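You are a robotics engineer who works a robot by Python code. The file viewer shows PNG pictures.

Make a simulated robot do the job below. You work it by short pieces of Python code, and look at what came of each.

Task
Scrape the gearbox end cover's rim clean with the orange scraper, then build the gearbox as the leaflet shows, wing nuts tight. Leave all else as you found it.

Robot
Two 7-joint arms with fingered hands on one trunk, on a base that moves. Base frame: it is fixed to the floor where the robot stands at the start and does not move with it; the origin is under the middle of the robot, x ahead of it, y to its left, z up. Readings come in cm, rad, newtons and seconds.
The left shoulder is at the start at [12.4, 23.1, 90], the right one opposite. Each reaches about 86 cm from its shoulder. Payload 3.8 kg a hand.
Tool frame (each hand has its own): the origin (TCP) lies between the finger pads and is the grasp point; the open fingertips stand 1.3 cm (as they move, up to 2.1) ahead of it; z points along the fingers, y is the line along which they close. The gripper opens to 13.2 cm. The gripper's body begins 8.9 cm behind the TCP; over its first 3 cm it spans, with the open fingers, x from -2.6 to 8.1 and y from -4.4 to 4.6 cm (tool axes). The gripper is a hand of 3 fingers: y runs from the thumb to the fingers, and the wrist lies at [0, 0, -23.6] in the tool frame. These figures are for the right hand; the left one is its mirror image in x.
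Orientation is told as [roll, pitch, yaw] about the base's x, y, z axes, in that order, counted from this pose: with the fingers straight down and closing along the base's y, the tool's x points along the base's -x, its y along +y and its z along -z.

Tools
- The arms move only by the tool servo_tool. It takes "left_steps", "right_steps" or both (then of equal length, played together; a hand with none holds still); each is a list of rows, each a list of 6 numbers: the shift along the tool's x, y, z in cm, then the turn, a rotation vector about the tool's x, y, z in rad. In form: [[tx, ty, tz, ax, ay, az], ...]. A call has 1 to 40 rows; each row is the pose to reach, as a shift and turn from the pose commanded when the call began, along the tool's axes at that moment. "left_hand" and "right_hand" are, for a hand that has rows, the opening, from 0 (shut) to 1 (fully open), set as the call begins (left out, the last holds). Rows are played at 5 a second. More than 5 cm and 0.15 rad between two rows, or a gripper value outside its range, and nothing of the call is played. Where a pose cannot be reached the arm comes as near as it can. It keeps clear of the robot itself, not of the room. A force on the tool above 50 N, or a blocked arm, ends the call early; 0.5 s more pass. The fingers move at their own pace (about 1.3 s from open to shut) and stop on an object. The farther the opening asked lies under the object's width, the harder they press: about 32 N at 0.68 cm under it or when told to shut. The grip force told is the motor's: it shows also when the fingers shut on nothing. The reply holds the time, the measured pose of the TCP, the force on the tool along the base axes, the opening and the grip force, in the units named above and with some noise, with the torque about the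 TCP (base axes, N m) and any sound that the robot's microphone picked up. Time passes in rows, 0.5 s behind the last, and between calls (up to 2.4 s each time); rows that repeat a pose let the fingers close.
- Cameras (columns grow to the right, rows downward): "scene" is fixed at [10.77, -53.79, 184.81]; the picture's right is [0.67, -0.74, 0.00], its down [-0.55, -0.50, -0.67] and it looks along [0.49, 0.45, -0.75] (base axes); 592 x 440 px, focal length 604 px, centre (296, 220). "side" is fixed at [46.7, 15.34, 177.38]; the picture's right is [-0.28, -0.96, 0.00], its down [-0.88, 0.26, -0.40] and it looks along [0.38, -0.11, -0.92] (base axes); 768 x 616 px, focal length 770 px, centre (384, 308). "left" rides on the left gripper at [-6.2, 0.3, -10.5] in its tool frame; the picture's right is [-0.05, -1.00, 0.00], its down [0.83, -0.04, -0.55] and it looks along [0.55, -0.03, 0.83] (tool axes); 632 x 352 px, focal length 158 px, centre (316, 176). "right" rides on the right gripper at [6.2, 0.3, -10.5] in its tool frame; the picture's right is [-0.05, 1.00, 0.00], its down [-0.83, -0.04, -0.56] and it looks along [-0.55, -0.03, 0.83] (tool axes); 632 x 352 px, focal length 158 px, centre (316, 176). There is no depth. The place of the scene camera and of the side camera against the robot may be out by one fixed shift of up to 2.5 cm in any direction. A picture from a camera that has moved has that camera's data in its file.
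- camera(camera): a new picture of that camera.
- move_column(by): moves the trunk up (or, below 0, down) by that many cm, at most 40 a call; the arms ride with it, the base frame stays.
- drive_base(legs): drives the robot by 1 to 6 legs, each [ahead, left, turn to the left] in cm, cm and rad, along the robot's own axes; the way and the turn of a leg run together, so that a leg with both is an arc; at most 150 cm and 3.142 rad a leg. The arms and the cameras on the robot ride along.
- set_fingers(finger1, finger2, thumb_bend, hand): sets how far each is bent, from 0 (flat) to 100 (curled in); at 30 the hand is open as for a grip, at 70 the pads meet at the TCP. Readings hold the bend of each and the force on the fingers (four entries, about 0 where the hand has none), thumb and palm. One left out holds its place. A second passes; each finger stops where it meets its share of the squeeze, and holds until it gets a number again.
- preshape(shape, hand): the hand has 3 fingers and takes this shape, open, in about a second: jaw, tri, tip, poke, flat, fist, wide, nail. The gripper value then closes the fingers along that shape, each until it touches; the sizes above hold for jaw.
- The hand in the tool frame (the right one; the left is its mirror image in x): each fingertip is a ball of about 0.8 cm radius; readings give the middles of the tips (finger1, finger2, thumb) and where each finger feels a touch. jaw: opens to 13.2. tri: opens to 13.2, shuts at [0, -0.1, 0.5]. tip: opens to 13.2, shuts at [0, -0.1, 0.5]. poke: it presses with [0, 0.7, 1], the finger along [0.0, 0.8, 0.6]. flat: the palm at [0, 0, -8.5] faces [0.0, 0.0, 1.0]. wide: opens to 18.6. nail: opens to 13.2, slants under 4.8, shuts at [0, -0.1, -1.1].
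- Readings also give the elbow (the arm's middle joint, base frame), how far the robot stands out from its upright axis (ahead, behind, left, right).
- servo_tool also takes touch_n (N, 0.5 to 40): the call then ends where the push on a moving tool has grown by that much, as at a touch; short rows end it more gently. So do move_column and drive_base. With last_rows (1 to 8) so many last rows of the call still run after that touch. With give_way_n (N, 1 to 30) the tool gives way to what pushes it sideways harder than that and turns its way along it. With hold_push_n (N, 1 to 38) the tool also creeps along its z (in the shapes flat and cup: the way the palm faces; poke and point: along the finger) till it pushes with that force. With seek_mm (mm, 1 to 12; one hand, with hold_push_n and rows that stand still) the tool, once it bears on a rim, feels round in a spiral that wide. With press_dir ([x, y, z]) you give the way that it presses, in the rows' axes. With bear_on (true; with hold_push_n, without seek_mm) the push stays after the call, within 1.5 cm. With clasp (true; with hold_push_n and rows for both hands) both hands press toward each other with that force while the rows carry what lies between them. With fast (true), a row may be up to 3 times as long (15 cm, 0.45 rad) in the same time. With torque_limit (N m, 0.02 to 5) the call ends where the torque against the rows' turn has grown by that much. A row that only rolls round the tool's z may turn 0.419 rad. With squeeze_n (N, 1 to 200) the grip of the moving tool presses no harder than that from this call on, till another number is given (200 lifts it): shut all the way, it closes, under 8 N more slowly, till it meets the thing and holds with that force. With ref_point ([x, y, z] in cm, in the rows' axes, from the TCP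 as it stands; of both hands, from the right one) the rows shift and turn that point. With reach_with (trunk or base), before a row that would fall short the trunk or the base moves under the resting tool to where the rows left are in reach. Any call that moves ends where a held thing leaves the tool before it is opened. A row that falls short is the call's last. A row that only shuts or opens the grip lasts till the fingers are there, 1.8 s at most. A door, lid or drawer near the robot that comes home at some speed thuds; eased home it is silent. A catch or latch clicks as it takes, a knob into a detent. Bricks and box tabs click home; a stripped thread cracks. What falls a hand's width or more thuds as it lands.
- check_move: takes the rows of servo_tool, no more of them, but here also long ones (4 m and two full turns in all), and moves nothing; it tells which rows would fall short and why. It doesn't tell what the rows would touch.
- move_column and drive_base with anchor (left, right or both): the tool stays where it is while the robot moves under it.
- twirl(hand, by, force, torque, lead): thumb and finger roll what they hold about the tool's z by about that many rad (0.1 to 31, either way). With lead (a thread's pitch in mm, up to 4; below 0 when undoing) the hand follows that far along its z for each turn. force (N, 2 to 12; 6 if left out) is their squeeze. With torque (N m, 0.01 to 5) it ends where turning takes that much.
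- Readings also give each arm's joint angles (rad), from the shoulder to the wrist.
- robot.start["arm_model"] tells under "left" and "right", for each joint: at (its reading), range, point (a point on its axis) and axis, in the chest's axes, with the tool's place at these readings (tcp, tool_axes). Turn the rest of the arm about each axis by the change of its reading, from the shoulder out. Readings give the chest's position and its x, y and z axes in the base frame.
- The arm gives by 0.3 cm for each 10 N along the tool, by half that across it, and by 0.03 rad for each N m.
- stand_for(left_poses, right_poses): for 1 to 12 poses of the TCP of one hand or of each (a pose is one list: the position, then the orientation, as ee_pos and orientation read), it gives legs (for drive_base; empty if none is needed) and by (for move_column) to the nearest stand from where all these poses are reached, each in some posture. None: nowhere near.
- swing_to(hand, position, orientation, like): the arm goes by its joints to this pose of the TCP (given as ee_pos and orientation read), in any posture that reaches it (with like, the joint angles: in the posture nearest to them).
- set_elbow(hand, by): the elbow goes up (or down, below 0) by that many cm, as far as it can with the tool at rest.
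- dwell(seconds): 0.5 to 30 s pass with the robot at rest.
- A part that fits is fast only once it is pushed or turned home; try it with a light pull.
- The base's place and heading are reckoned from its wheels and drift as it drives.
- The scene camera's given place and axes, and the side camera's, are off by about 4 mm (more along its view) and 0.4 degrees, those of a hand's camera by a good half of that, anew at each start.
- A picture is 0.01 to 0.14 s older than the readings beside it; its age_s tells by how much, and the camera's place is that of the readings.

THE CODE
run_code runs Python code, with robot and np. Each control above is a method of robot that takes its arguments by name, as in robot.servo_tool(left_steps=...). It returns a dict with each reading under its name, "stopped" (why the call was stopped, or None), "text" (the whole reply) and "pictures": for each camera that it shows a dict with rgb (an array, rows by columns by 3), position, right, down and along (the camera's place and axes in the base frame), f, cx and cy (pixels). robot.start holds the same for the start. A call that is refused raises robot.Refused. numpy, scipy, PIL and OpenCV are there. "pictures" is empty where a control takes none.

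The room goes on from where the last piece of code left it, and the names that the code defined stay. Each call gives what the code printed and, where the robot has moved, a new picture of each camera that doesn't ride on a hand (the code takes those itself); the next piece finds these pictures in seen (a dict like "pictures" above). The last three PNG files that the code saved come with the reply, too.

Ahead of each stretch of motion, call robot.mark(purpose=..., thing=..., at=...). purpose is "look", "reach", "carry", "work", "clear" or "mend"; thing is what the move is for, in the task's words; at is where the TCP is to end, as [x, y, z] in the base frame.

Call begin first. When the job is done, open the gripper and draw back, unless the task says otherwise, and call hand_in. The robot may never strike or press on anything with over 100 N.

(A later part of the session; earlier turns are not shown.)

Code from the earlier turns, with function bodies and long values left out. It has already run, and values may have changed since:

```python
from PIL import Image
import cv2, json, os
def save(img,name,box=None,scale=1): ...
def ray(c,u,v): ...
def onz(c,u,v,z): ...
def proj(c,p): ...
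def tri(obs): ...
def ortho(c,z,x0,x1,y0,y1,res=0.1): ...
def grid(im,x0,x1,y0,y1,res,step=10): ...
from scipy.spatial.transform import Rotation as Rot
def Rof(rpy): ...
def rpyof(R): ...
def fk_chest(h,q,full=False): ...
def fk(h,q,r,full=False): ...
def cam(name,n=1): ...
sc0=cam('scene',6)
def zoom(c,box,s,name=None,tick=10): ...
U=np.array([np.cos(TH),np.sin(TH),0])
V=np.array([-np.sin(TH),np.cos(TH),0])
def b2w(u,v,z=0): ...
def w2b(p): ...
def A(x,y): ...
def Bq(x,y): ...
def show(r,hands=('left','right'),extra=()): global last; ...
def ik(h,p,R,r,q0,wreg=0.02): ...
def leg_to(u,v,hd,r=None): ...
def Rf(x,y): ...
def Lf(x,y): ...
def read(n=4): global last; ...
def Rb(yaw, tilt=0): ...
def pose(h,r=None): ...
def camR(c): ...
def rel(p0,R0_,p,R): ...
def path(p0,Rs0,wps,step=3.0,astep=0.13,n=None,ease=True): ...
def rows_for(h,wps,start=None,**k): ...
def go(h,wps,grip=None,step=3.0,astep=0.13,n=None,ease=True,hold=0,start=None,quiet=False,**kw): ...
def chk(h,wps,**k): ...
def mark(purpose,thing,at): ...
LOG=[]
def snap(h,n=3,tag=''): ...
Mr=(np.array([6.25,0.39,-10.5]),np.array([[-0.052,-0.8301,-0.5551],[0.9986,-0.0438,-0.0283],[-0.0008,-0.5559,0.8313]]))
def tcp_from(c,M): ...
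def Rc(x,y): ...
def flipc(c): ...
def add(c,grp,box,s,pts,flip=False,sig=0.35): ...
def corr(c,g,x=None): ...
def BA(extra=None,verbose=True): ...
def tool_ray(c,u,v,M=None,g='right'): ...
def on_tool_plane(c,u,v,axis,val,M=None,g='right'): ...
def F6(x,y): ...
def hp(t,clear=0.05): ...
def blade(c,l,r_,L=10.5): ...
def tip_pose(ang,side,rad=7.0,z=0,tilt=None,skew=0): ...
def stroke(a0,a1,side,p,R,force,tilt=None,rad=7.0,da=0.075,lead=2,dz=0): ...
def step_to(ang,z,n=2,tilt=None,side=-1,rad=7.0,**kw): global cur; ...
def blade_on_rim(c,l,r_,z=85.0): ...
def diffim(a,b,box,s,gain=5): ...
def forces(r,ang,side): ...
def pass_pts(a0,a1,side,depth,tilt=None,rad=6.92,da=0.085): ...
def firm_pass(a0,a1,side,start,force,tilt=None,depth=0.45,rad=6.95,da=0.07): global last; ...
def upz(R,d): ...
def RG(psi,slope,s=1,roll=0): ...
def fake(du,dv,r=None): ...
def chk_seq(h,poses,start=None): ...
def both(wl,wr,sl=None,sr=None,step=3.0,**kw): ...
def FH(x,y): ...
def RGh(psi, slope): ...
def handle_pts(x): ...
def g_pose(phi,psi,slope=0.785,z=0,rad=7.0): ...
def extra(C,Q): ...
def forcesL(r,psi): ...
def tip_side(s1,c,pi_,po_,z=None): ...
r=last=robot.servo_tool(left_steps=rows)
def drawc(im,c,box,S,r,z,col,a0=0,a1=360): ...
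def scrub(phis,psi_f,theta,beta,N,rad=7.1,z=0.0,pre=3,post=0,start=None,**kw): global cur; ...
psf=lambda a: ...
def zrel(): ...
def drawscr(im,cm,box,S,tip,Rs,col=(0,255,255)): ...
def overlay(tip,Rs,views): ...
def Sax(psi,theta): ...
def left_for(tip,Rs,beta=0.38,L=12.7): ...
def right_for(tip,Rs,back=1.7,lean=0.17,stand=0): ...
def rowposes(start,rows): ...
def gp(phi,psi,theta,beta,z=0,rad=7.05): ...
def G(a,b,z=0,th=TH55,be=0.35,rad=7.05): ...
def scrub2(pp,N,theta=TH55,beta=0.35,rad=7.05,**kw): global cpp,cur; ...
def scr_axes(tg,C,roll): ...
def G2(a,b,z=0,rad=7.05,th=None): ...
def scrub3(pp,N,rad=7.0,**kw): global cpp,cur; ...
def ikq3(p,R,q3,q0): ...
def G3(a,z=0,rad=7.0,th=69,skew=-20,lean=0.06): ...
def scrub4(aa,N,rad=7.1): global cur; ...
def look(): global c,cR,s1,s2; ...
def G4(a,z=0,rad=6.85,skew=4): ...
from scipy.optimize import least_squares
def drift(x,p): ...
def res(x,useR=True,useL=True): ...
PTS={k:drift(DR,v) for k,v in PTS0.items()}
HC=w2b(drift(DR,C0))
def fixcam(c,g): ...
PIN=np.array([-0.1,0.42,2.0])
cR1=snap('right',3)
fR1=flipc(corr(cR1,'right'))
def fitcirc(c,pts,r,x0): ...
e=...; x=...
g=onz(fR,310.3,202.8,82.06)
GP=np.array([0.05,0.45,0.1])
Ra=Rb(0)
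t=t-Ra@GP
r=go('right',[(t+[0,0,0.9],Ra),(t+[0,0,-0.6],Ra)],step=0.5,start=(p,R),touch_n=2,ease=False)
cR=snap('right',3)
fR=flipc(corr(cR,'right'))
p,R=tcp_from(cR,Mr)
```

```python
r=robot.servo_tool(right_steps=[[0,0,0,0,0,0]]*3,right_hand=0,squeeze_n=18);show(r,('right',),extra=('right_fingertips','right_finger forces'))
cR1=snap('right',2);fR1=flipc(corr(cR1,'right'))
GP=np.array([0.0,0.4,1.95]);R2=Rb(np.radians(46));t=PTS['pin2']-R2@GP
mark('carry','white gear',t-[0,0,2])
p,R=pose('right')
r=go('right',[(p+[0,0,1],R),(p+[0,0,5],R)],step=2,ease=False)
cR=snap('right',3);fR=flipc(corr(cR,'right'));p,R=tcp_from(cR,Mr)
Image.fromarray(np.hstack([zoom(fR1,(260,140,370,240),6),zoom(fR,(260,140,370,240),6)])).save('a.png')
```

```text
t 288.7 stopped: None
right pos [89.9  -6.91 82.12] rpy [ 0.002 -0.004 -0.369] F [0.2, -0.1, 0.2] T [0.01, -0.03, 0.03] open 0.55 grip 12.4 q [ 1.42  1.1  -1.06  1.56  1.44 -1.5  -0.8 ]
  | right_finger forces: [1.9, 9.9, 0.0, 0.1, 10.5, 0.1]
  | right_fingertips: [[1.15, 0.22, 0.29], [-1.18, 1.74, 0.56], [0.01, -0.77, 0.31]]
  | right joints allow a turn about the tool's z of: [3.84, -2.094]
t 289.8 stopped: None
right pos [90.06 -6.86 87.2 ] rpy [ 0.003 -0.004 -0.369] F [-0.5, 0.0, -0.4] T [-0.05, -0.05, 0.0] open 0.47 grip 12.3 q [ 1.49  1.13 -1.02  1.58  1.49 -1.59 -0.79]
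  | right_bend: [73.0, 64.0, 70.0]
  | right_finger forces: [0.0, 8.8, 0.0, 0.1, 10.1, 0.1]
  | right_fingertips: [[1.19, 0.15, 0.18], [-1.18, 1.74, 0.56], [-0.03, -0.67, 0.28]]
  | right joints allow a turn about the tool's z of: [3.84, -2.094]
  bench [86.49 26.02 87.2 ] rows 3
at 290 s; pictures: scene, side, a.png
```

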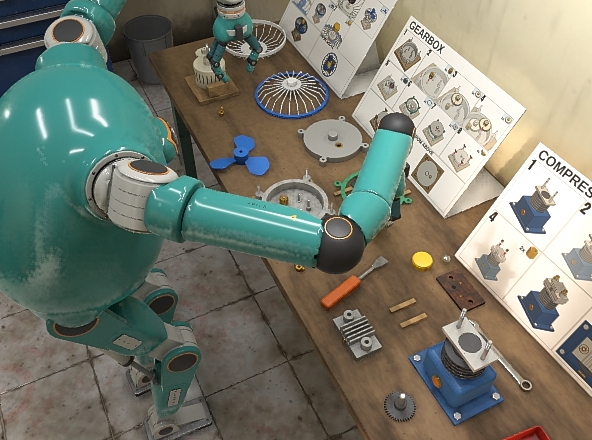

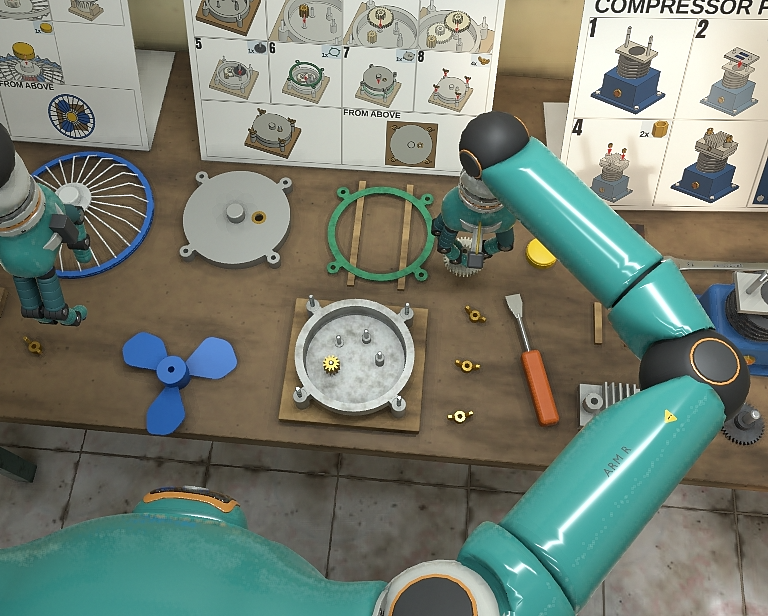

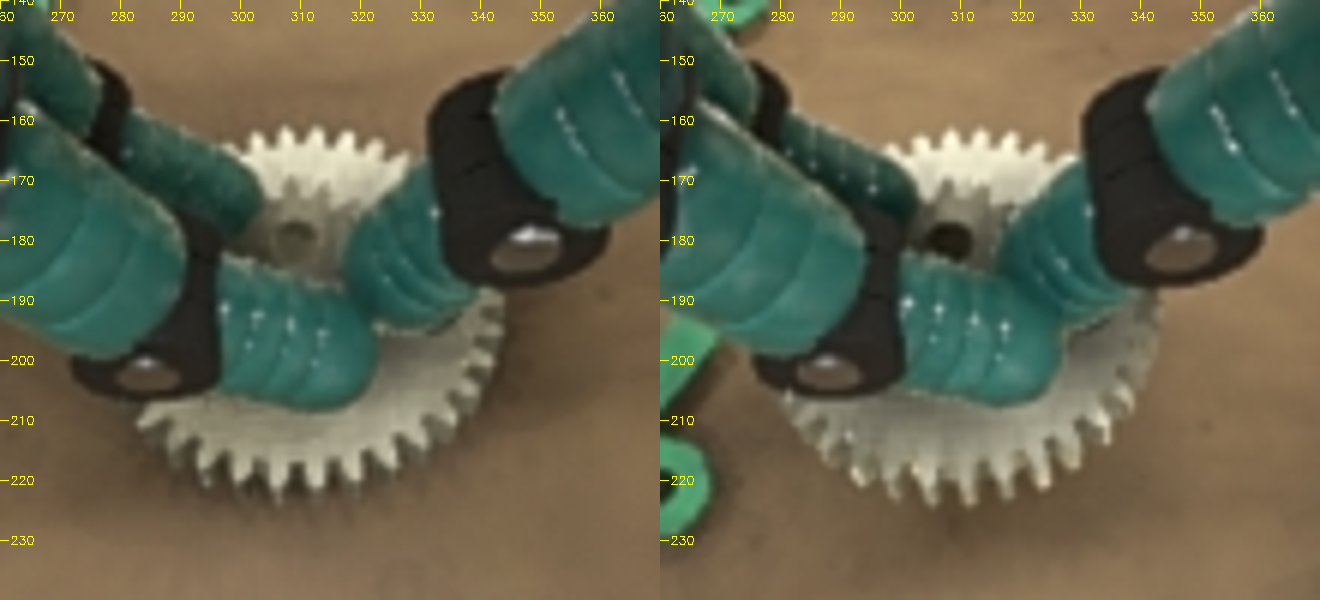

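```python
def toolcam(c,p,R):
    d=dict(c);d['position']=R.T@(np.array(c['position'])-p)
    for k in('right','down','along'): d[k]=R.T@np.array(c[k])
    return d
def gearpts(cen,tilt,r,dz,n=36,ph=0):
    Rg=Rot.from_rotvec([tilt[0],tilt[1],0]).as_matrix();a=ph+np.arange(n)*2*np.pi/n
    return cen+(Rg@np.stack([r*np.cos(a),r*np.sin(a),np.full(n,dz)])).T
def over(c,box,S,ptsl,name=None):
    im=zoom(c,box,S)
    for P,col in ptsl:
        for q in np.atleast_2d(proj(c,P)): cv2.circle(im,(int((q[0]-box[0])*S),int((q[1]-box[1])*S)),2,col,-1)
    if name: Image.fromarray(im).save(name)
    return im
tc=toolcam(fR,p,R)
cen=onz(tc,308.2,180.2,0.15);print(cen)
over(tc,(265,150,355,235),12,[(gearpts(cen,(0,0),2.85,1.15,72),(255,0,0)),(gearpts(cen,(0,0),0.31,0,12),(0,255,0))],'a.png');
```

```text
[-0.13  0.82  0.15]
at 290 s; pictures: a.png
```

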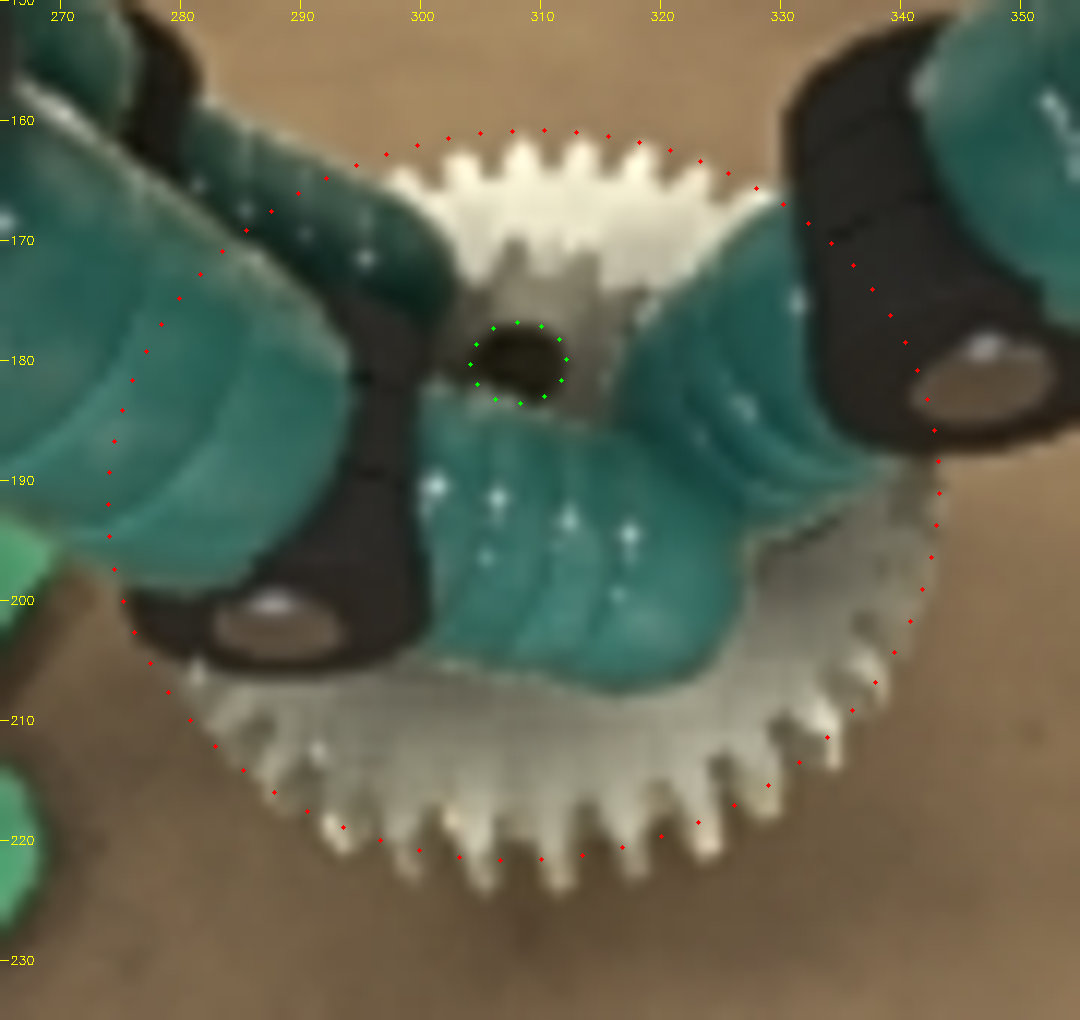

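```python
from scipy.ndimage import map_coordinates
def samp(c,P):
    q=proj(c,P);return np.stack([map_coordinates(c['rgb'][...,k].astype(float),[q[:,1]-0.5,q[:,0]-0.5],order=1) for k in range(3)],-1)
def phase(c,cen,r,n,a0=0,a1=360,ex=U,ey=V,ch=lambda s:s.mean(-1),plot=None):
    a=np.radians(np.arange(a0,a1,0.25));P=cen+r*(np.outer(np.cos(a),ex)+np.outer(np.sin(a),ey))
    s=ch(samp(c,P));s=s-np.polyval(np.polyfit(a,s,2),a)
    z=(s*np.exp(1j*n*a)).mean();return np.degrees(np.angle(z))/n%(360/n),abs(z)/s.std()*2**0.5
cp=[c for c in LOG if c['hand']=='right'][-5];fp=flipc(corr(cp,'right'));print(tcp_from(cp,Mr)[0])
pc=onz(fp,313,201.8,84.55);print(w2b(pc))
for r_ in(0.85,0.92,0.98): print('pinion',phase(fp,pc,r_,12,ch=lambda s:s[:,0]-s[:,2]))
X,Y=np.eye(3)[:2]
for a0,a1 in((-30,40),(150,210)):
    for r_ in(2.62,2.7): print('gear tool',a0,phase(tc,cen+[0,0,1.15],r_,36,a0,a1,X,Y))
```

```text
[80.79 14.92 89.25]
[70.6  42.85 84.55]
pinion (np.float64(17.89260461648137), np.float64(0.09116598591999525))
pinion (np.float64(21.168890994784515), np.float64(0.19267487072419898))
pinion (np.float64(21.958574816970803), np.float64(0.32361394428839624))
gear tool -30 (np.float64(8.733945437388483), np.float64(0.7680867101228432))
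gear tool -30 (np.float64(8.527544235602871), np.float64(0.8559498841111735))
gear tool 150 (np.float64(1.067698953175281), np.float64(0.8147974664188704))
gear tool 150 (np.float64(1.1561192805005043), np.float64(0.748100144910986))
at 290 s; pictures: none, as the robot has not moved
```

```python
for r_ in(0.8,0.87,0.94): print('pinion',phase(fp,pc,r_,12,ch=lambda s:s[:,0]))
cs=fixcam(cam('side',4),'side');q=proj(cs,PTS['pin1']);print(q)
zoom(cs,(315,347,347,379),24,'a.png');
```

```text
pinion (np.float64(22.810577621274913), np.float64(0.8818412631184884))
pinion (np.float64(22.72677017656498), np.float64(0.8912442324791872))
pinion (np.float64(22.83320479293727), np.float64(0.8785045146543561))
[331.17 362.49]
at 290 s; pictures: a.png
```

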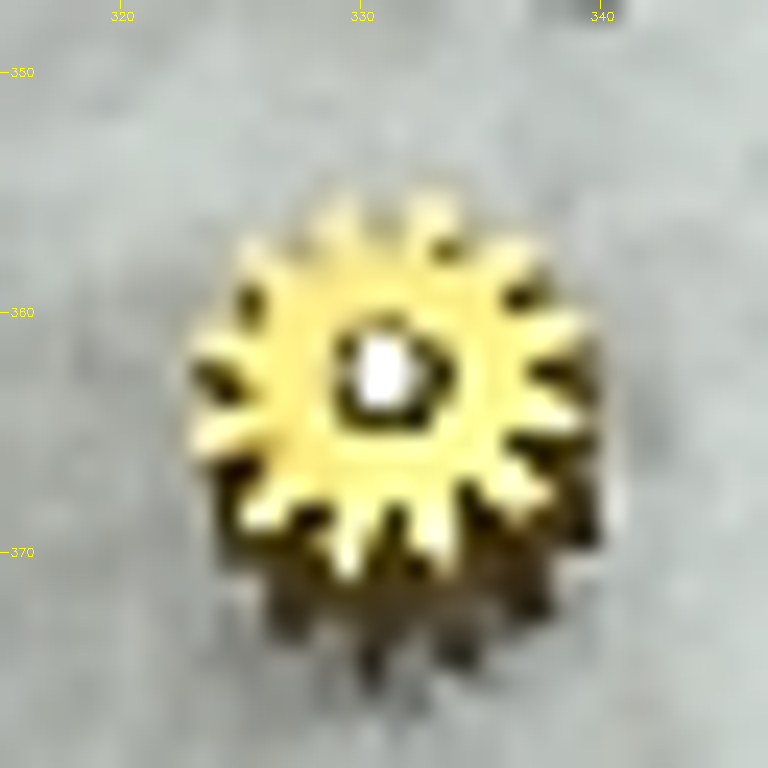

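```python
GP=np.array([-0.1,0.77,2.0]);R2=Rb(np.radians(45));t=PTS['pin2']-R2@GP
p,R=pose('right')
d=t-p;d[2]=0
w1=p+0.12*d;w1[2]=91;w2=p+0.8*d;w2[2]=91.5
r=go('right',[(w1,Rb(np.radians(8))),(w2,Rb(np.radians(40))),(t+[0,0,2.2],R2),(t+[0,0,0.8],R2)],step=2.5)
cR=snap('right',4);fR=flipc(corr(cR,'right'));p,R=tcp_from(cR,Mr)
print('err',w2b(p+R@GP-PTS['pin2']),np.degrees(Rot.from_matrix(R@R2.T).as_rotvec()))
tc=toolcam(fR,p,R);print(onz(tc,308.2,180.2,0.15))
over(fR,(200,100,420,290),5,[(np.array([PTS[k] for k in('pin1','pin2','pin3','pin4','sh1','sh2','sh3','sh4','studFL','studNL','studNR','studFR')]),(255,0,0)),(p+(R@gearpts(cen,(0,0),2.85,1.15,36).T).T,(0,0,255))],'a.png');
```

```text
t 292.6 stopped: None
right pos [84.4  11.86 87.55] rpy [0.005 0.002 0.422] F [-0.6, -0.8, -0.5] T [-0.03, -0.03, 0.0] open 0.43 grip 12.3 q [ 1.56  0.93 -1.07  2.02  1.48 -1.66 -0.95]
  | right_bend: [74.0, 64.0, 70.0]
  | right_finger forces: [0.0, 9.2, 0.0, 0.0, 10.4, 0.0]
  | right_fingertips: [[1.14, -0.02, 0.16], [-1.18, 1.74, 0.56], [-0.02, -0.8, 0.33]]
  | right joints allow a turn about the tool's z of: [4.014, -1.92]
  bench [74.47 41.44 87.55] rows 12
err [-0.34 -0.24  0.85] [0.17 0.41 0.28]
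[-0.13  0.82  0.15]
at 293 s; pictures: scene, side, a.png
```

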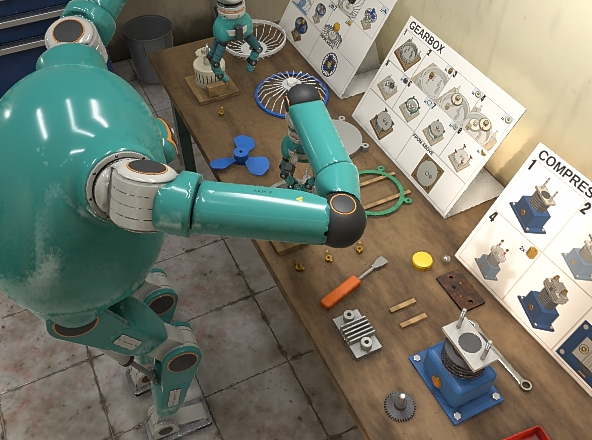

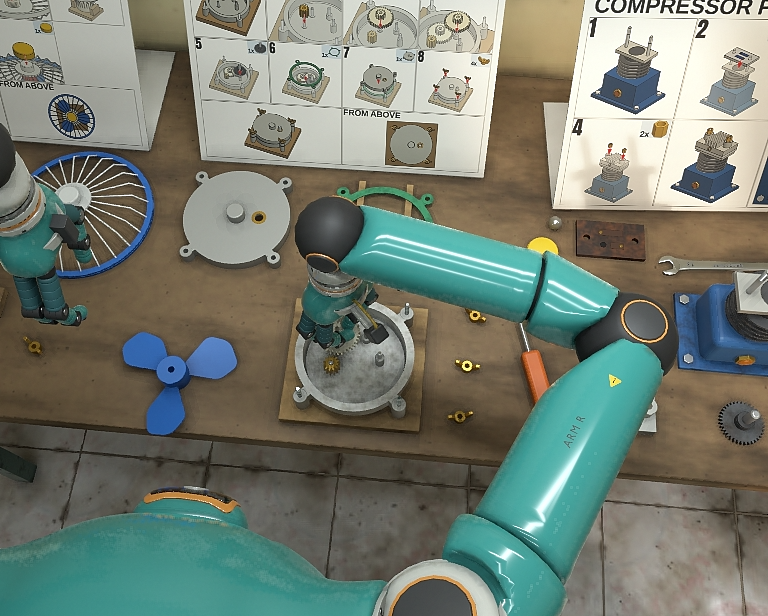

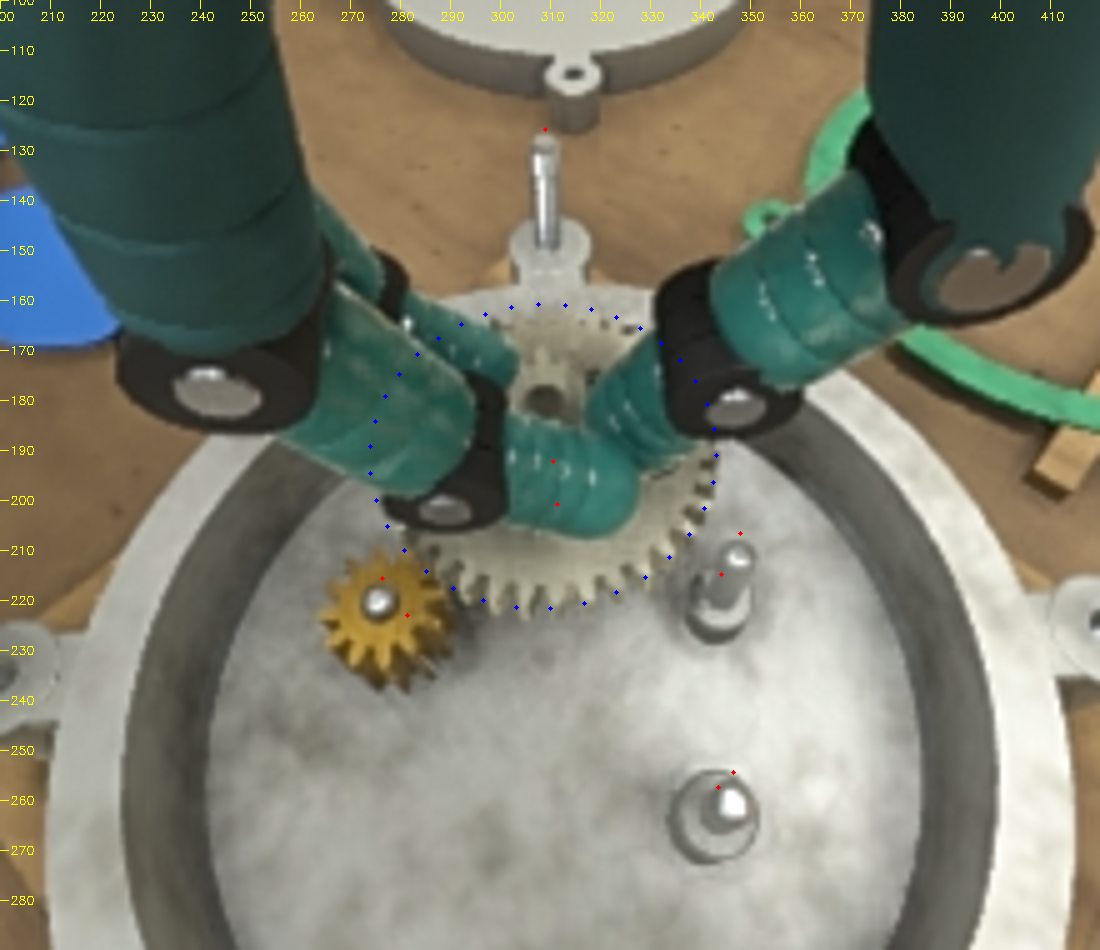

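```python
def reg(c,pk,zs=0.15,rs=0.01):
    def f(x):
        r=[]
        for k,q in pk.items(): r+=list(proj(c,mv(x,PTS[k]))-q)
        return np.array(r+[0.5*x[2]/zs,0.5*x[3]/rs])
    s=least_squares(f,np.zeros(4));print('shift',np.round(s.x,3),'res',np.round(s.fun[:-2],1));return s.x
def mv(x,P):
    C=b2w(*HC);return Rot.from_euler('z',x[3]).apply(np.array(P)-C)+C+b2w(*x[:3])
x=reg(fR,dict(pin1=(275.7,220.2),pin3=(347.5,211.6),pin4=(346.4,260.7),sh4=(343,263),studFL=(309,128.8),lugFL=(310,148.7)))
print('err',w2b(p+R@GP-mv(x,PTS['pin2'])))
print(last['robot x, y, heading'],[ (c['r']['robot x, y, heading'],c['r'].get('trunk height')) for c in LOG[-8:]])
cs=fixcam(cam('side',4),'side')
over(cs,(280,290,430,430),7,[(np.array([PTS[k] for k in('pin1','pin4','sh4','studNL','studNR','studFR')]),(255,0,0))],'a.png');
```

```text
shift [-0.31 -0.2  -0.05 -0.  ] res [-0.3 -0.2  0.3 -0.4 -0.2  0.   0.2  0.2 -0.3  0.   0.2  0.5]
err [-0.04 -0.04  0.9 ]
[48.08, 36.76, -0.36] [([48.08, 36.77, -0.36], None), ([48.09, 36.76, -0.36], None), ([48.08, 36.77, -0.36], None), ([48.08, 36.77, -0.36], None), ([48.09, 36.76, -0.36], None), ([48.09, 36.76, -0.36], None), ([48.08, 36.77, -0.36], None), ([48.08, 36.76, -0.36], None)]
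at 293 s; pictures: a.png
```

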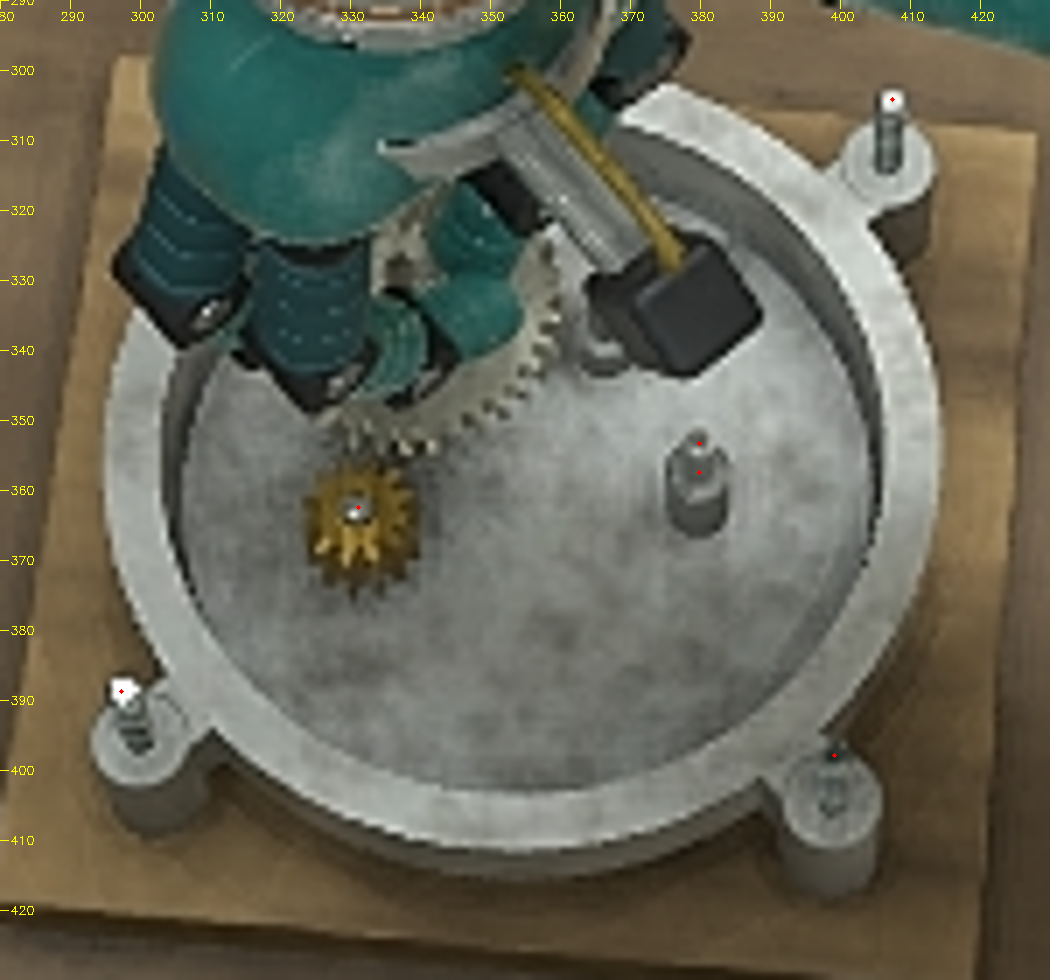

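```python
print(proj(cs,PTS['pin2']+[0,0,2.75]))
ex=b2w(0.04,0.04)
mark('work','white gear',p+ex-[0,0,2.9])
r=go('right',[(p+ex+[0,0,-0.5],R),(p+ex+[0,0,-3.3],R)],step=0.4,start=(p,R),touch_n=3,ease=False)
p_=p
cR=snap('right',3);fR=flipc(corr(cR,'right'));p,R=tcp_from(cR,Mr)
print('moved',w2b(p-p_))
zoom(fR,(240,130,390,270),7,'a.png');
```

```text
[337.66 328.8 ]
t 293.9 stopped: stopped in row 4 (right hand): the force on the tool changed by as much as was asked; the commanded pose now lies on the row's line, as far along as the tool got
right pos [84.69 11.87 86.77] rpy [0.005 0.002 0.42 ] F [-0.2, 0.5, 0.2] T [0.02, -0.01, 0.01] open 0.37 grip 12.1 q [ 1.55  0.93 -1.08  2.    1.46 -1.65 -0.96]
  | right_bend: [74.0, 65.0, 70.0]
  | right_finger forces: [0.0, 9.4, 0.0, 0.1, 10.2, 0.0]
  | right_fingertips: [[1.14, -0.02, 0.16], [-1.23, 1.71, 0.53], [-0.01, -0.85, 0.41]]
  | right joints allow a turn about the tool's z of: [4.014, -1.92]
  | stopped in row 4 (right hand): the force on the tool changed by as much as was asked; the commanded pose now lies on the row's line, as far along as the tool got
  bench [74.74 41.56 86.77] rows 9
moved [ 0.37  0.04 -0.46]
at 294 s; pictures: scene, side, a.png
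```

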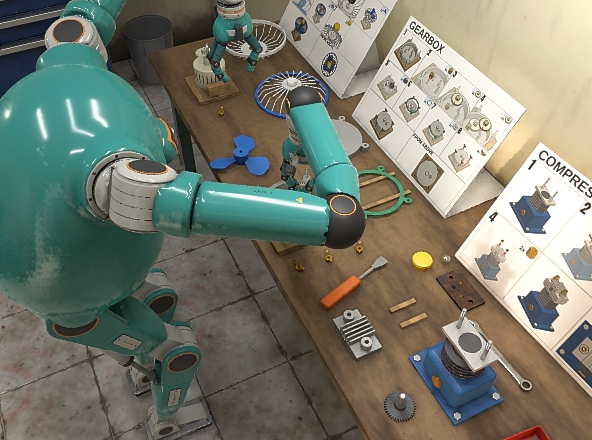

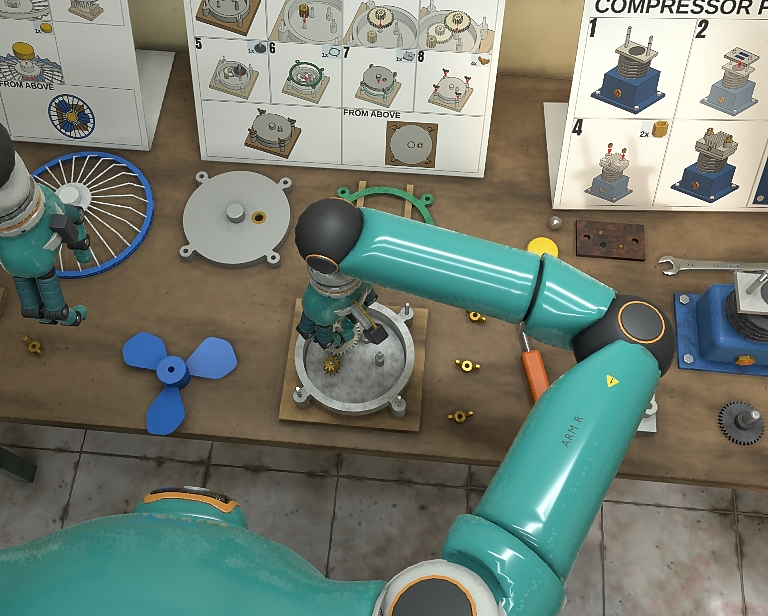

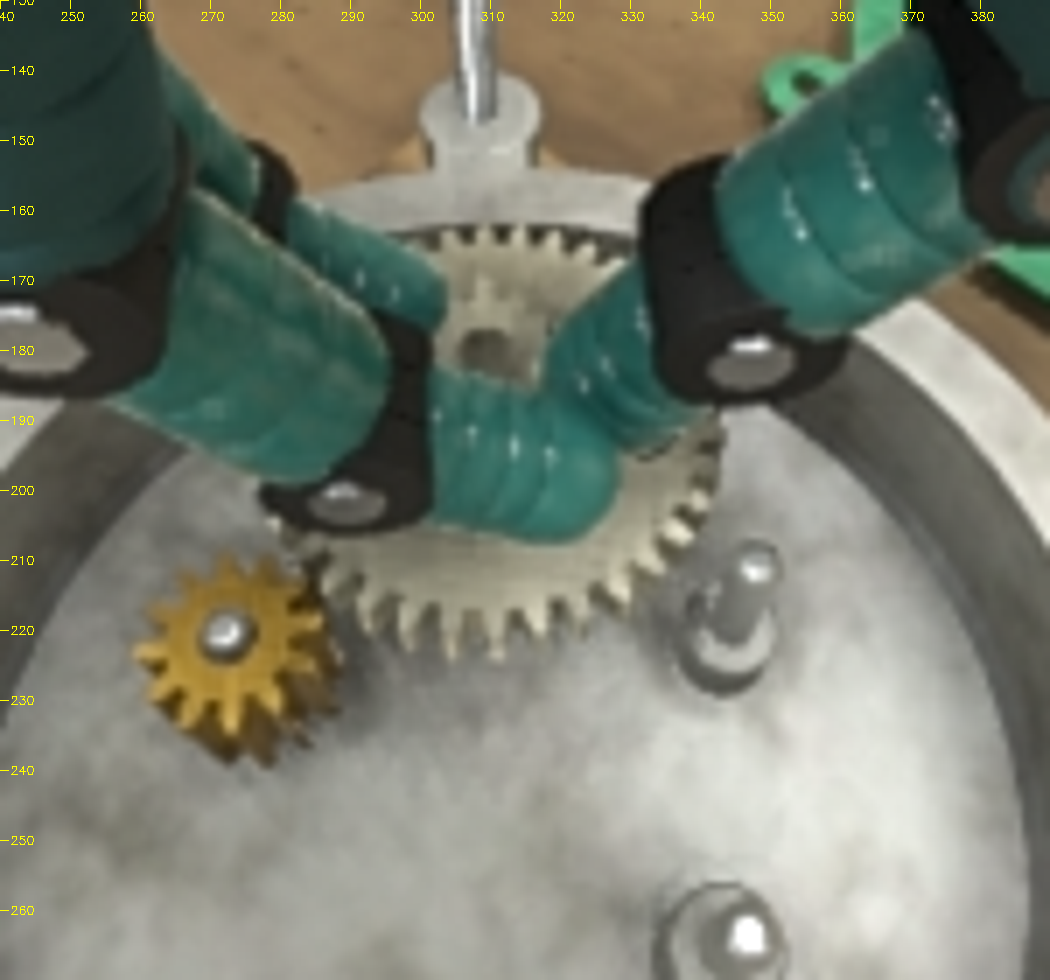

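```python
x=reg(fR,dict(pin1=(272.3,220.3),pin3=(348,211),pin4=(346.7,263.4),sh4=(343,266),lugFL=(308.6,146.5)))
tc=toolcam(fR,p,R);cen=onz(tc,309.6,180,0.15);print(cen)
print('err',w2b(p+R@(cen+[0,0,1.85])-mv(x,PTS['pin2'])), R.T@(p+R@(cen+[0,0,1.85])-mv(x,PTS['pin2'])))
for i in range(4):
    c=cam('right');print(np.round(tcp_from(c,Mr)[0],2))
over(tc,(265,150,355,235),12,[(gearpts(cen,(0,0),2.85,1.15,72),(255,0,0)),(gearpts(cen,(0,0),0.31,0,12),(0,255,0))],'a.png');
```

```text
shift [-0.16 -0.22  0.09 -0.  ] res [-0.3 -0.   0.  -0.1 -0.2  0.1  0.3 -0.2  0.2  0.4]
[-0.15  0.71  0.15]
err [0.26 0.02 0.3 ] [-0.2  -0.17 -0.3 ]
[84.75 11.76 86.97]
[84.75 11.76 86.97]
[84.75 11.76 86.97]
[84.75 11.76 86.97]
at 294 s; pictures: a.png
```

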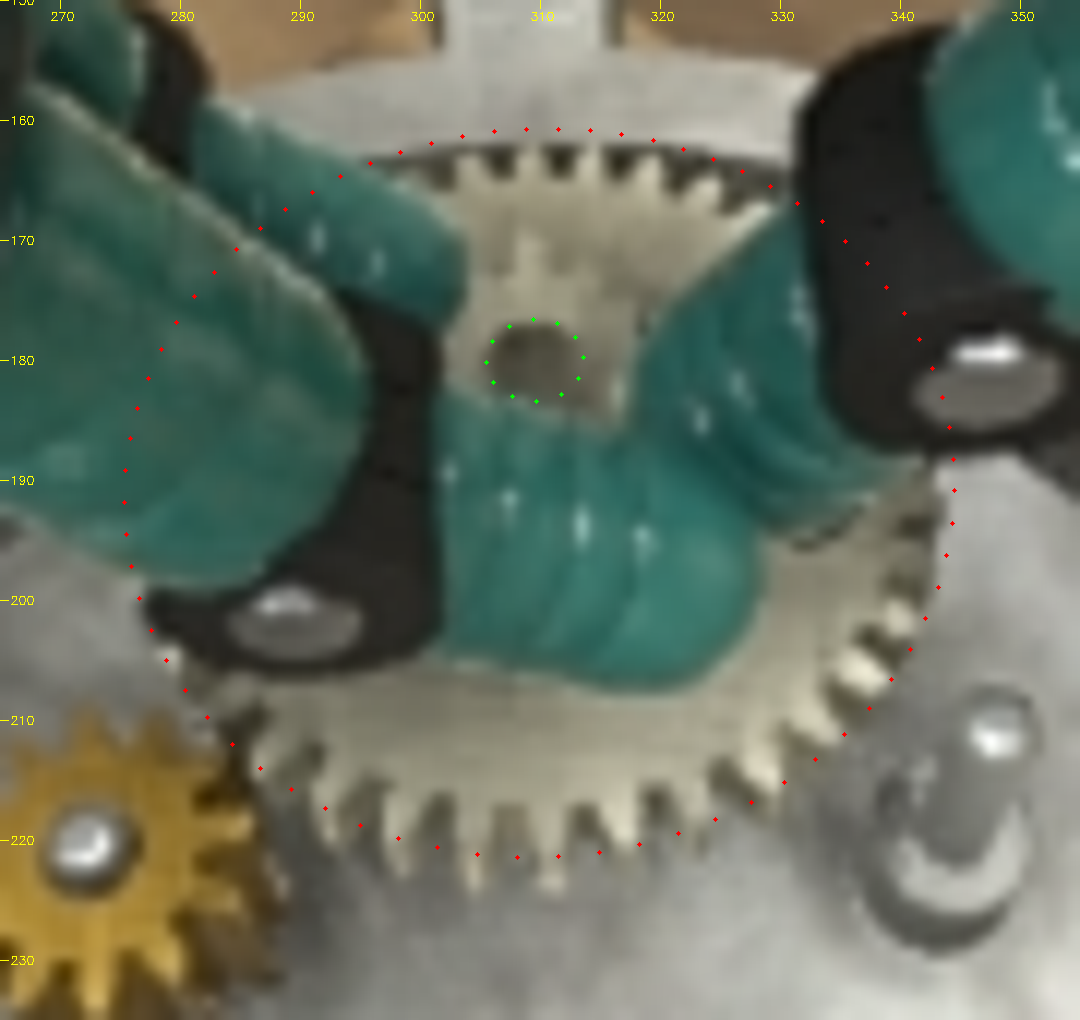

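```python
def mvw(h,dl,R=None,**kw):
    # rows given as world shifts from the commanded pose
    R=pose(h)[1] if R is None else R
    rows=[list(R.T@np.array(d[:3]))+[0,0,(d[3] if len(d)>3 else 0)] for d in dl]
    r=robot.servo_tool(**{h+'_steps':[[float(v) for v in x] for x in rows]},**kw)
    show(r,(h,),extra=(h+'_fingertips',h+'_finger forces'));print('  bench',w2b(r[h+'_ee_pos']));return r
ex=b2w(-0.19,-0.05)
r=mvw('right',[ex+[0,0,0.1]]+[ex-[0,0,z] for z in np.arange(0.1,2.8,0.33)],touch_n=3)
cR=snap('right',3);fR=flipc(corr(cR,'right'));p,R=tcp_from(cR,Mr)
zoom(fR,(240,130,390,280),7,'a.png');
```

```text
t 296.0 stopped: stopped in row 8 (right hand): the force on the tool changed by as much as was asked; the commanded pose now lies on the row's line, as far along as the tool got
right pos [84.41 11.97 85.34] rpy [0.005 0.004 0.42 ] F [-1.5, -1.0, -0.8] T [-0.02, 0.02, 0.0] open 0.35 grip 17.2 q [ 1.52  0.92 -1.1   2.01  1.43 -1.64 -0.96]
  | right_finger forces: [0.0, 11.6, 0.1, 0.0, 14.5, 0.1]
  | right_fingertips: [[1.24, -0.05, 0.07], [-1.23, 1.71, 0.53], [-0.01, -0.85, 0.41]]
  | right joints allow a turn about the tool's z of: [4.014, -1.92]
  | stopped in row 8 (right hand): the force on the tool changed by as much as was asked; the commanded pose now lies on the row's line, as far along as the tool got
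  bench [74.44 41.55 85.34]
at 296 s; pictures: scene, side, a.png
```

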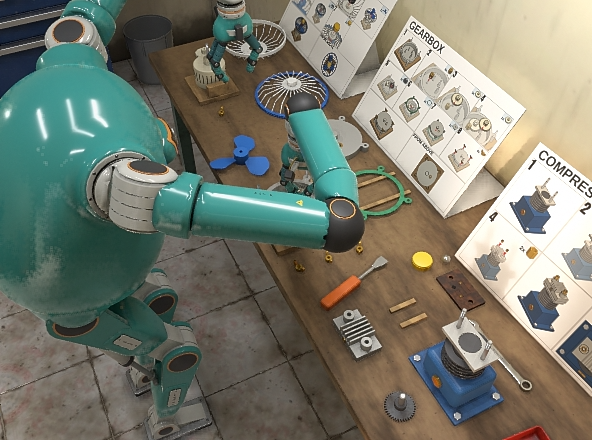

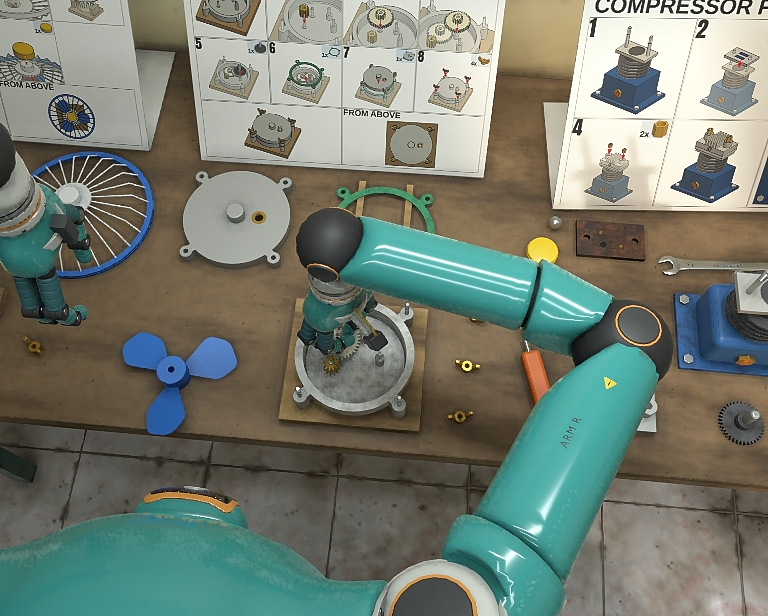

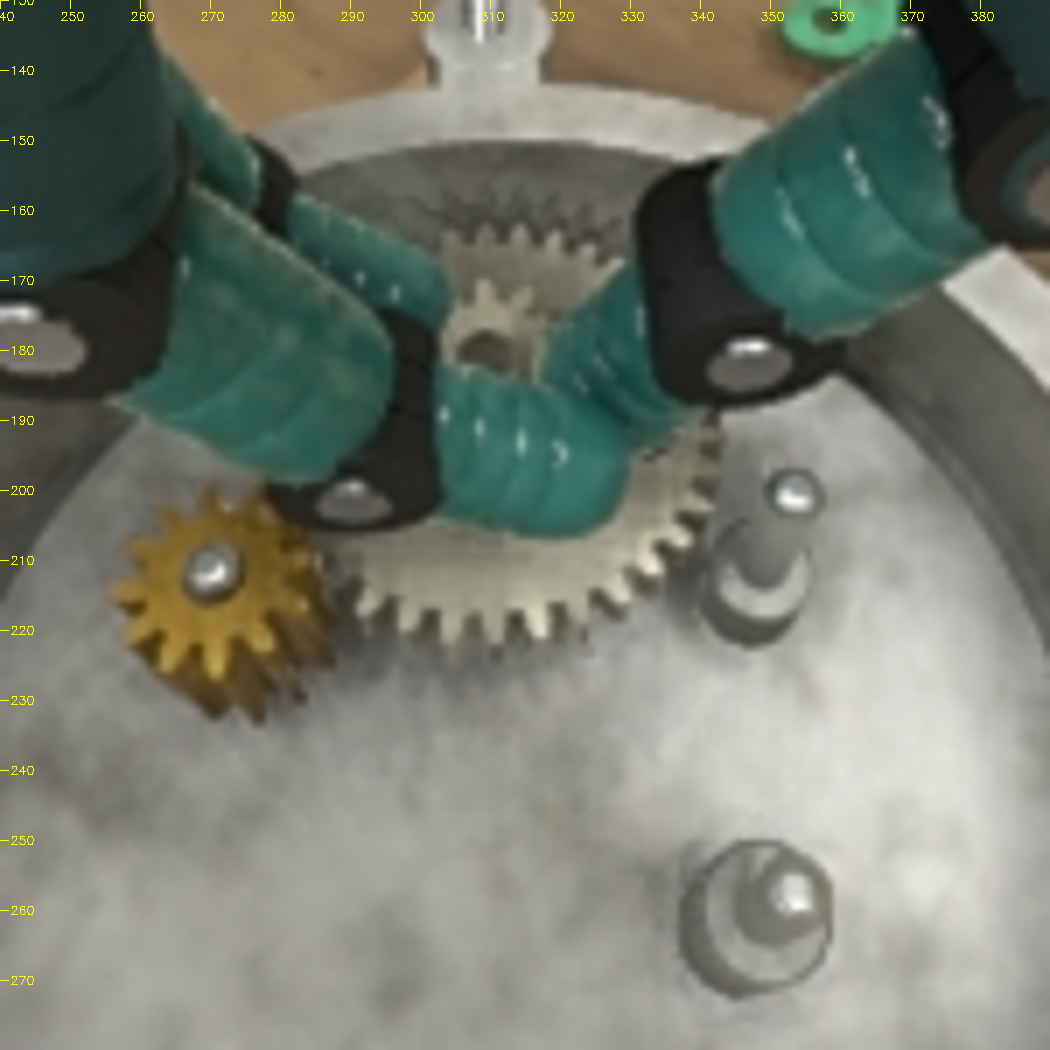

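```python
ex=np.array([-0.06,-0.04,0])
r=mvw('right',[ex-[0,0,z] for z in np.arange(0.1,1.2,0.2)],touch_n=4)
cR=snap('right',3);fR=flipc(corr(cR,'right'));p,R=tcp_from(cR,Mr)
zoom(fR,(240,130,390,280),7,'a.png');
```

```text
t 297.7 stopped: stopped in row 6 (right hand): the force on the tool changed by as much as was asked; the commanded pose now lies on the row's line, as far along as the tool got
right pos [84.49 11.94 84.74] rpy [0.005 0.002 0.42 ] F [0.0, -0.9, 1.2] T [0.03, 0.01, -0.04] open 0.25 grip 12.9 q [ 1.51  0.92 -1.1   2.01  1.42 -1.62 -0.96]
  | right_finger forces: [0.0, 10.2, 0.1, 0.0, 12.2, 0.0]
  | right_fingertips: [[1.22, -0.1, 0.12], [-1.23, 1.71, 0.53], [-0.01, -0.85, 0.41]]
  | right joints allow a turn about the tool's z of: [4.014, -1.92]
  | stopped in row 6 (right hand): the force on the tool changed by as much as was asked; the commanded pose now lies on the row's line, as far along as the tool got
  bench [74.53 41.55 84.74]
at 298 s; pictures: scene, side, a.png
```

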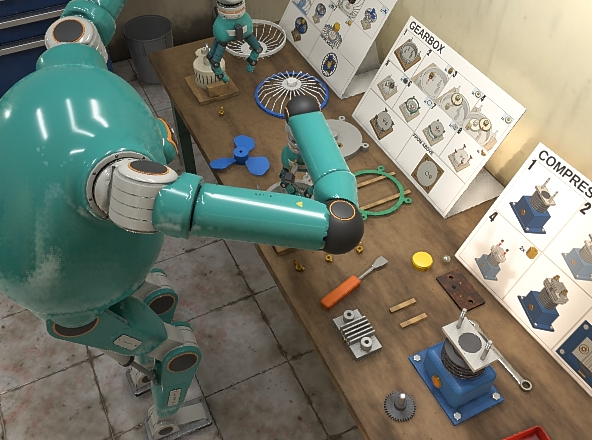

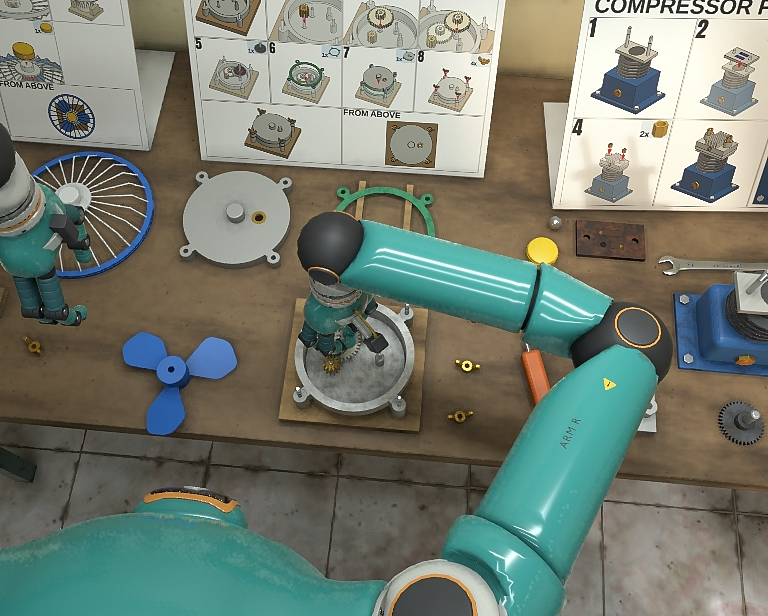

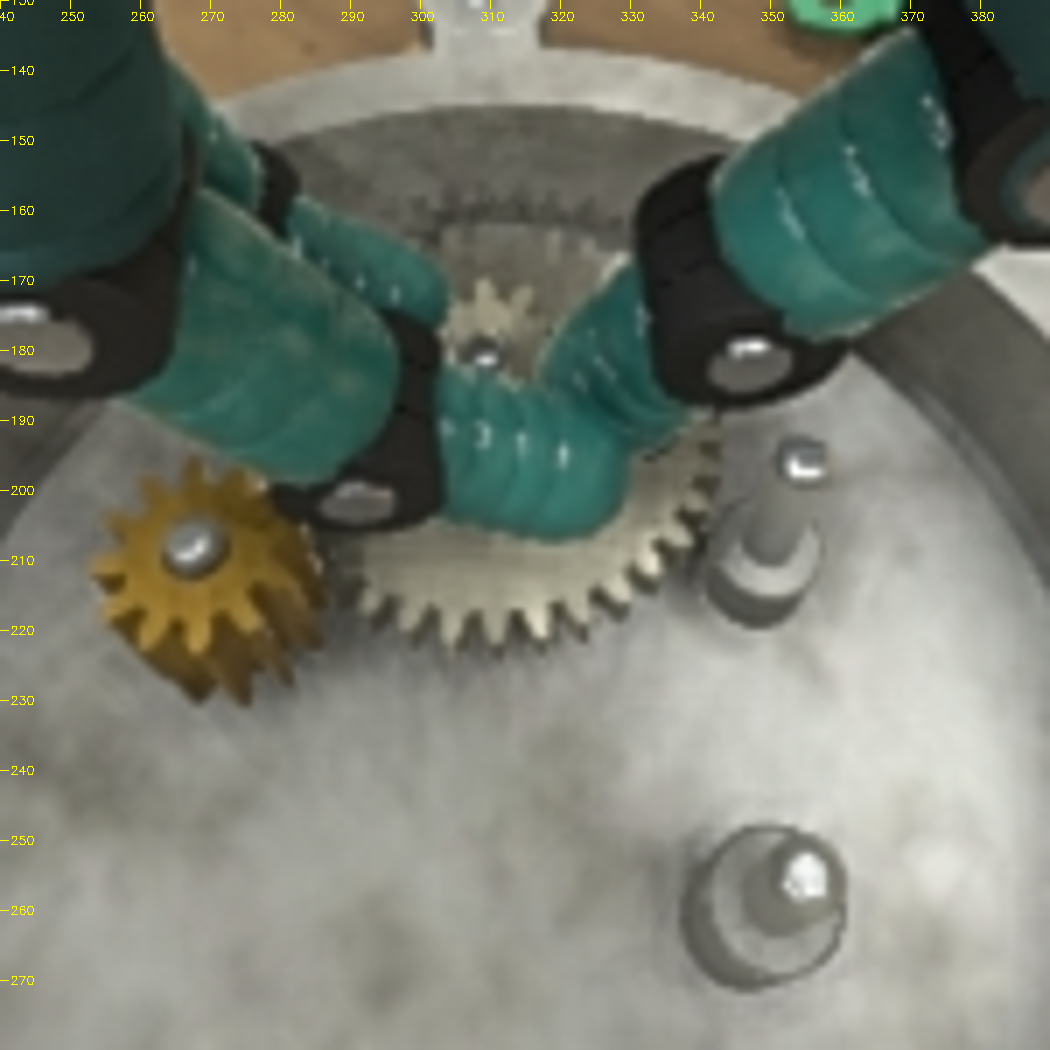

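```python
cs=fixcam(cam('side',4),'side');cc=fixcam(cam('scene',4),'scene')
print(proj(cc,b2w(78,111,81)),proj(cs,b2w(78,111,81)))
a=zoom(sc0,(170,10,290,110),6);b=zoom(cc,(170,10,290,110),6)
Image.fromarray(np.hstack([a,b])).save('a.png')
a=zoom(cs,(700,385,768,455),10);b=zoom(cc,(366,372,434,442),10)
Image.fromarray(np.hstack([a,b])).save('b.png')
print(len(LOG),[(i,c['hand'],np.round(w2b(c['position'])).tolist()) for i,c in enumerate(LOG) if c['hand']=='left'][:12])
```

```text
[205.87  52.36] [-158.67  284.89]
119 [(32, 'left', [81.0, 64.0, 131.0]), (36, 'left', [71.0, 63.0, 103.0]), (38, 'left', [71.0, 55.0, 98.0]), (40, 'left', [71.0, 55.0, 98.0]), (41, 'left', [80.0, 55.0, 103.0]), (43, 'left', [80.0, 56.0, 100.0]), (44, 'left', [77.0, 56.0, 101.0]), (45, 'left', [64.0, 54.0, 101.0]), (47, 'left', [73.0, 55.0, 102.0]), (48, 'left', [71.0, 56.0, 102.0]), (50, 'left', [69.0, 59.0, 98.0]), (52, 'left', [70.0, 47.0, 107.0])]
at 298 s; pictures: a.png, b.png
```

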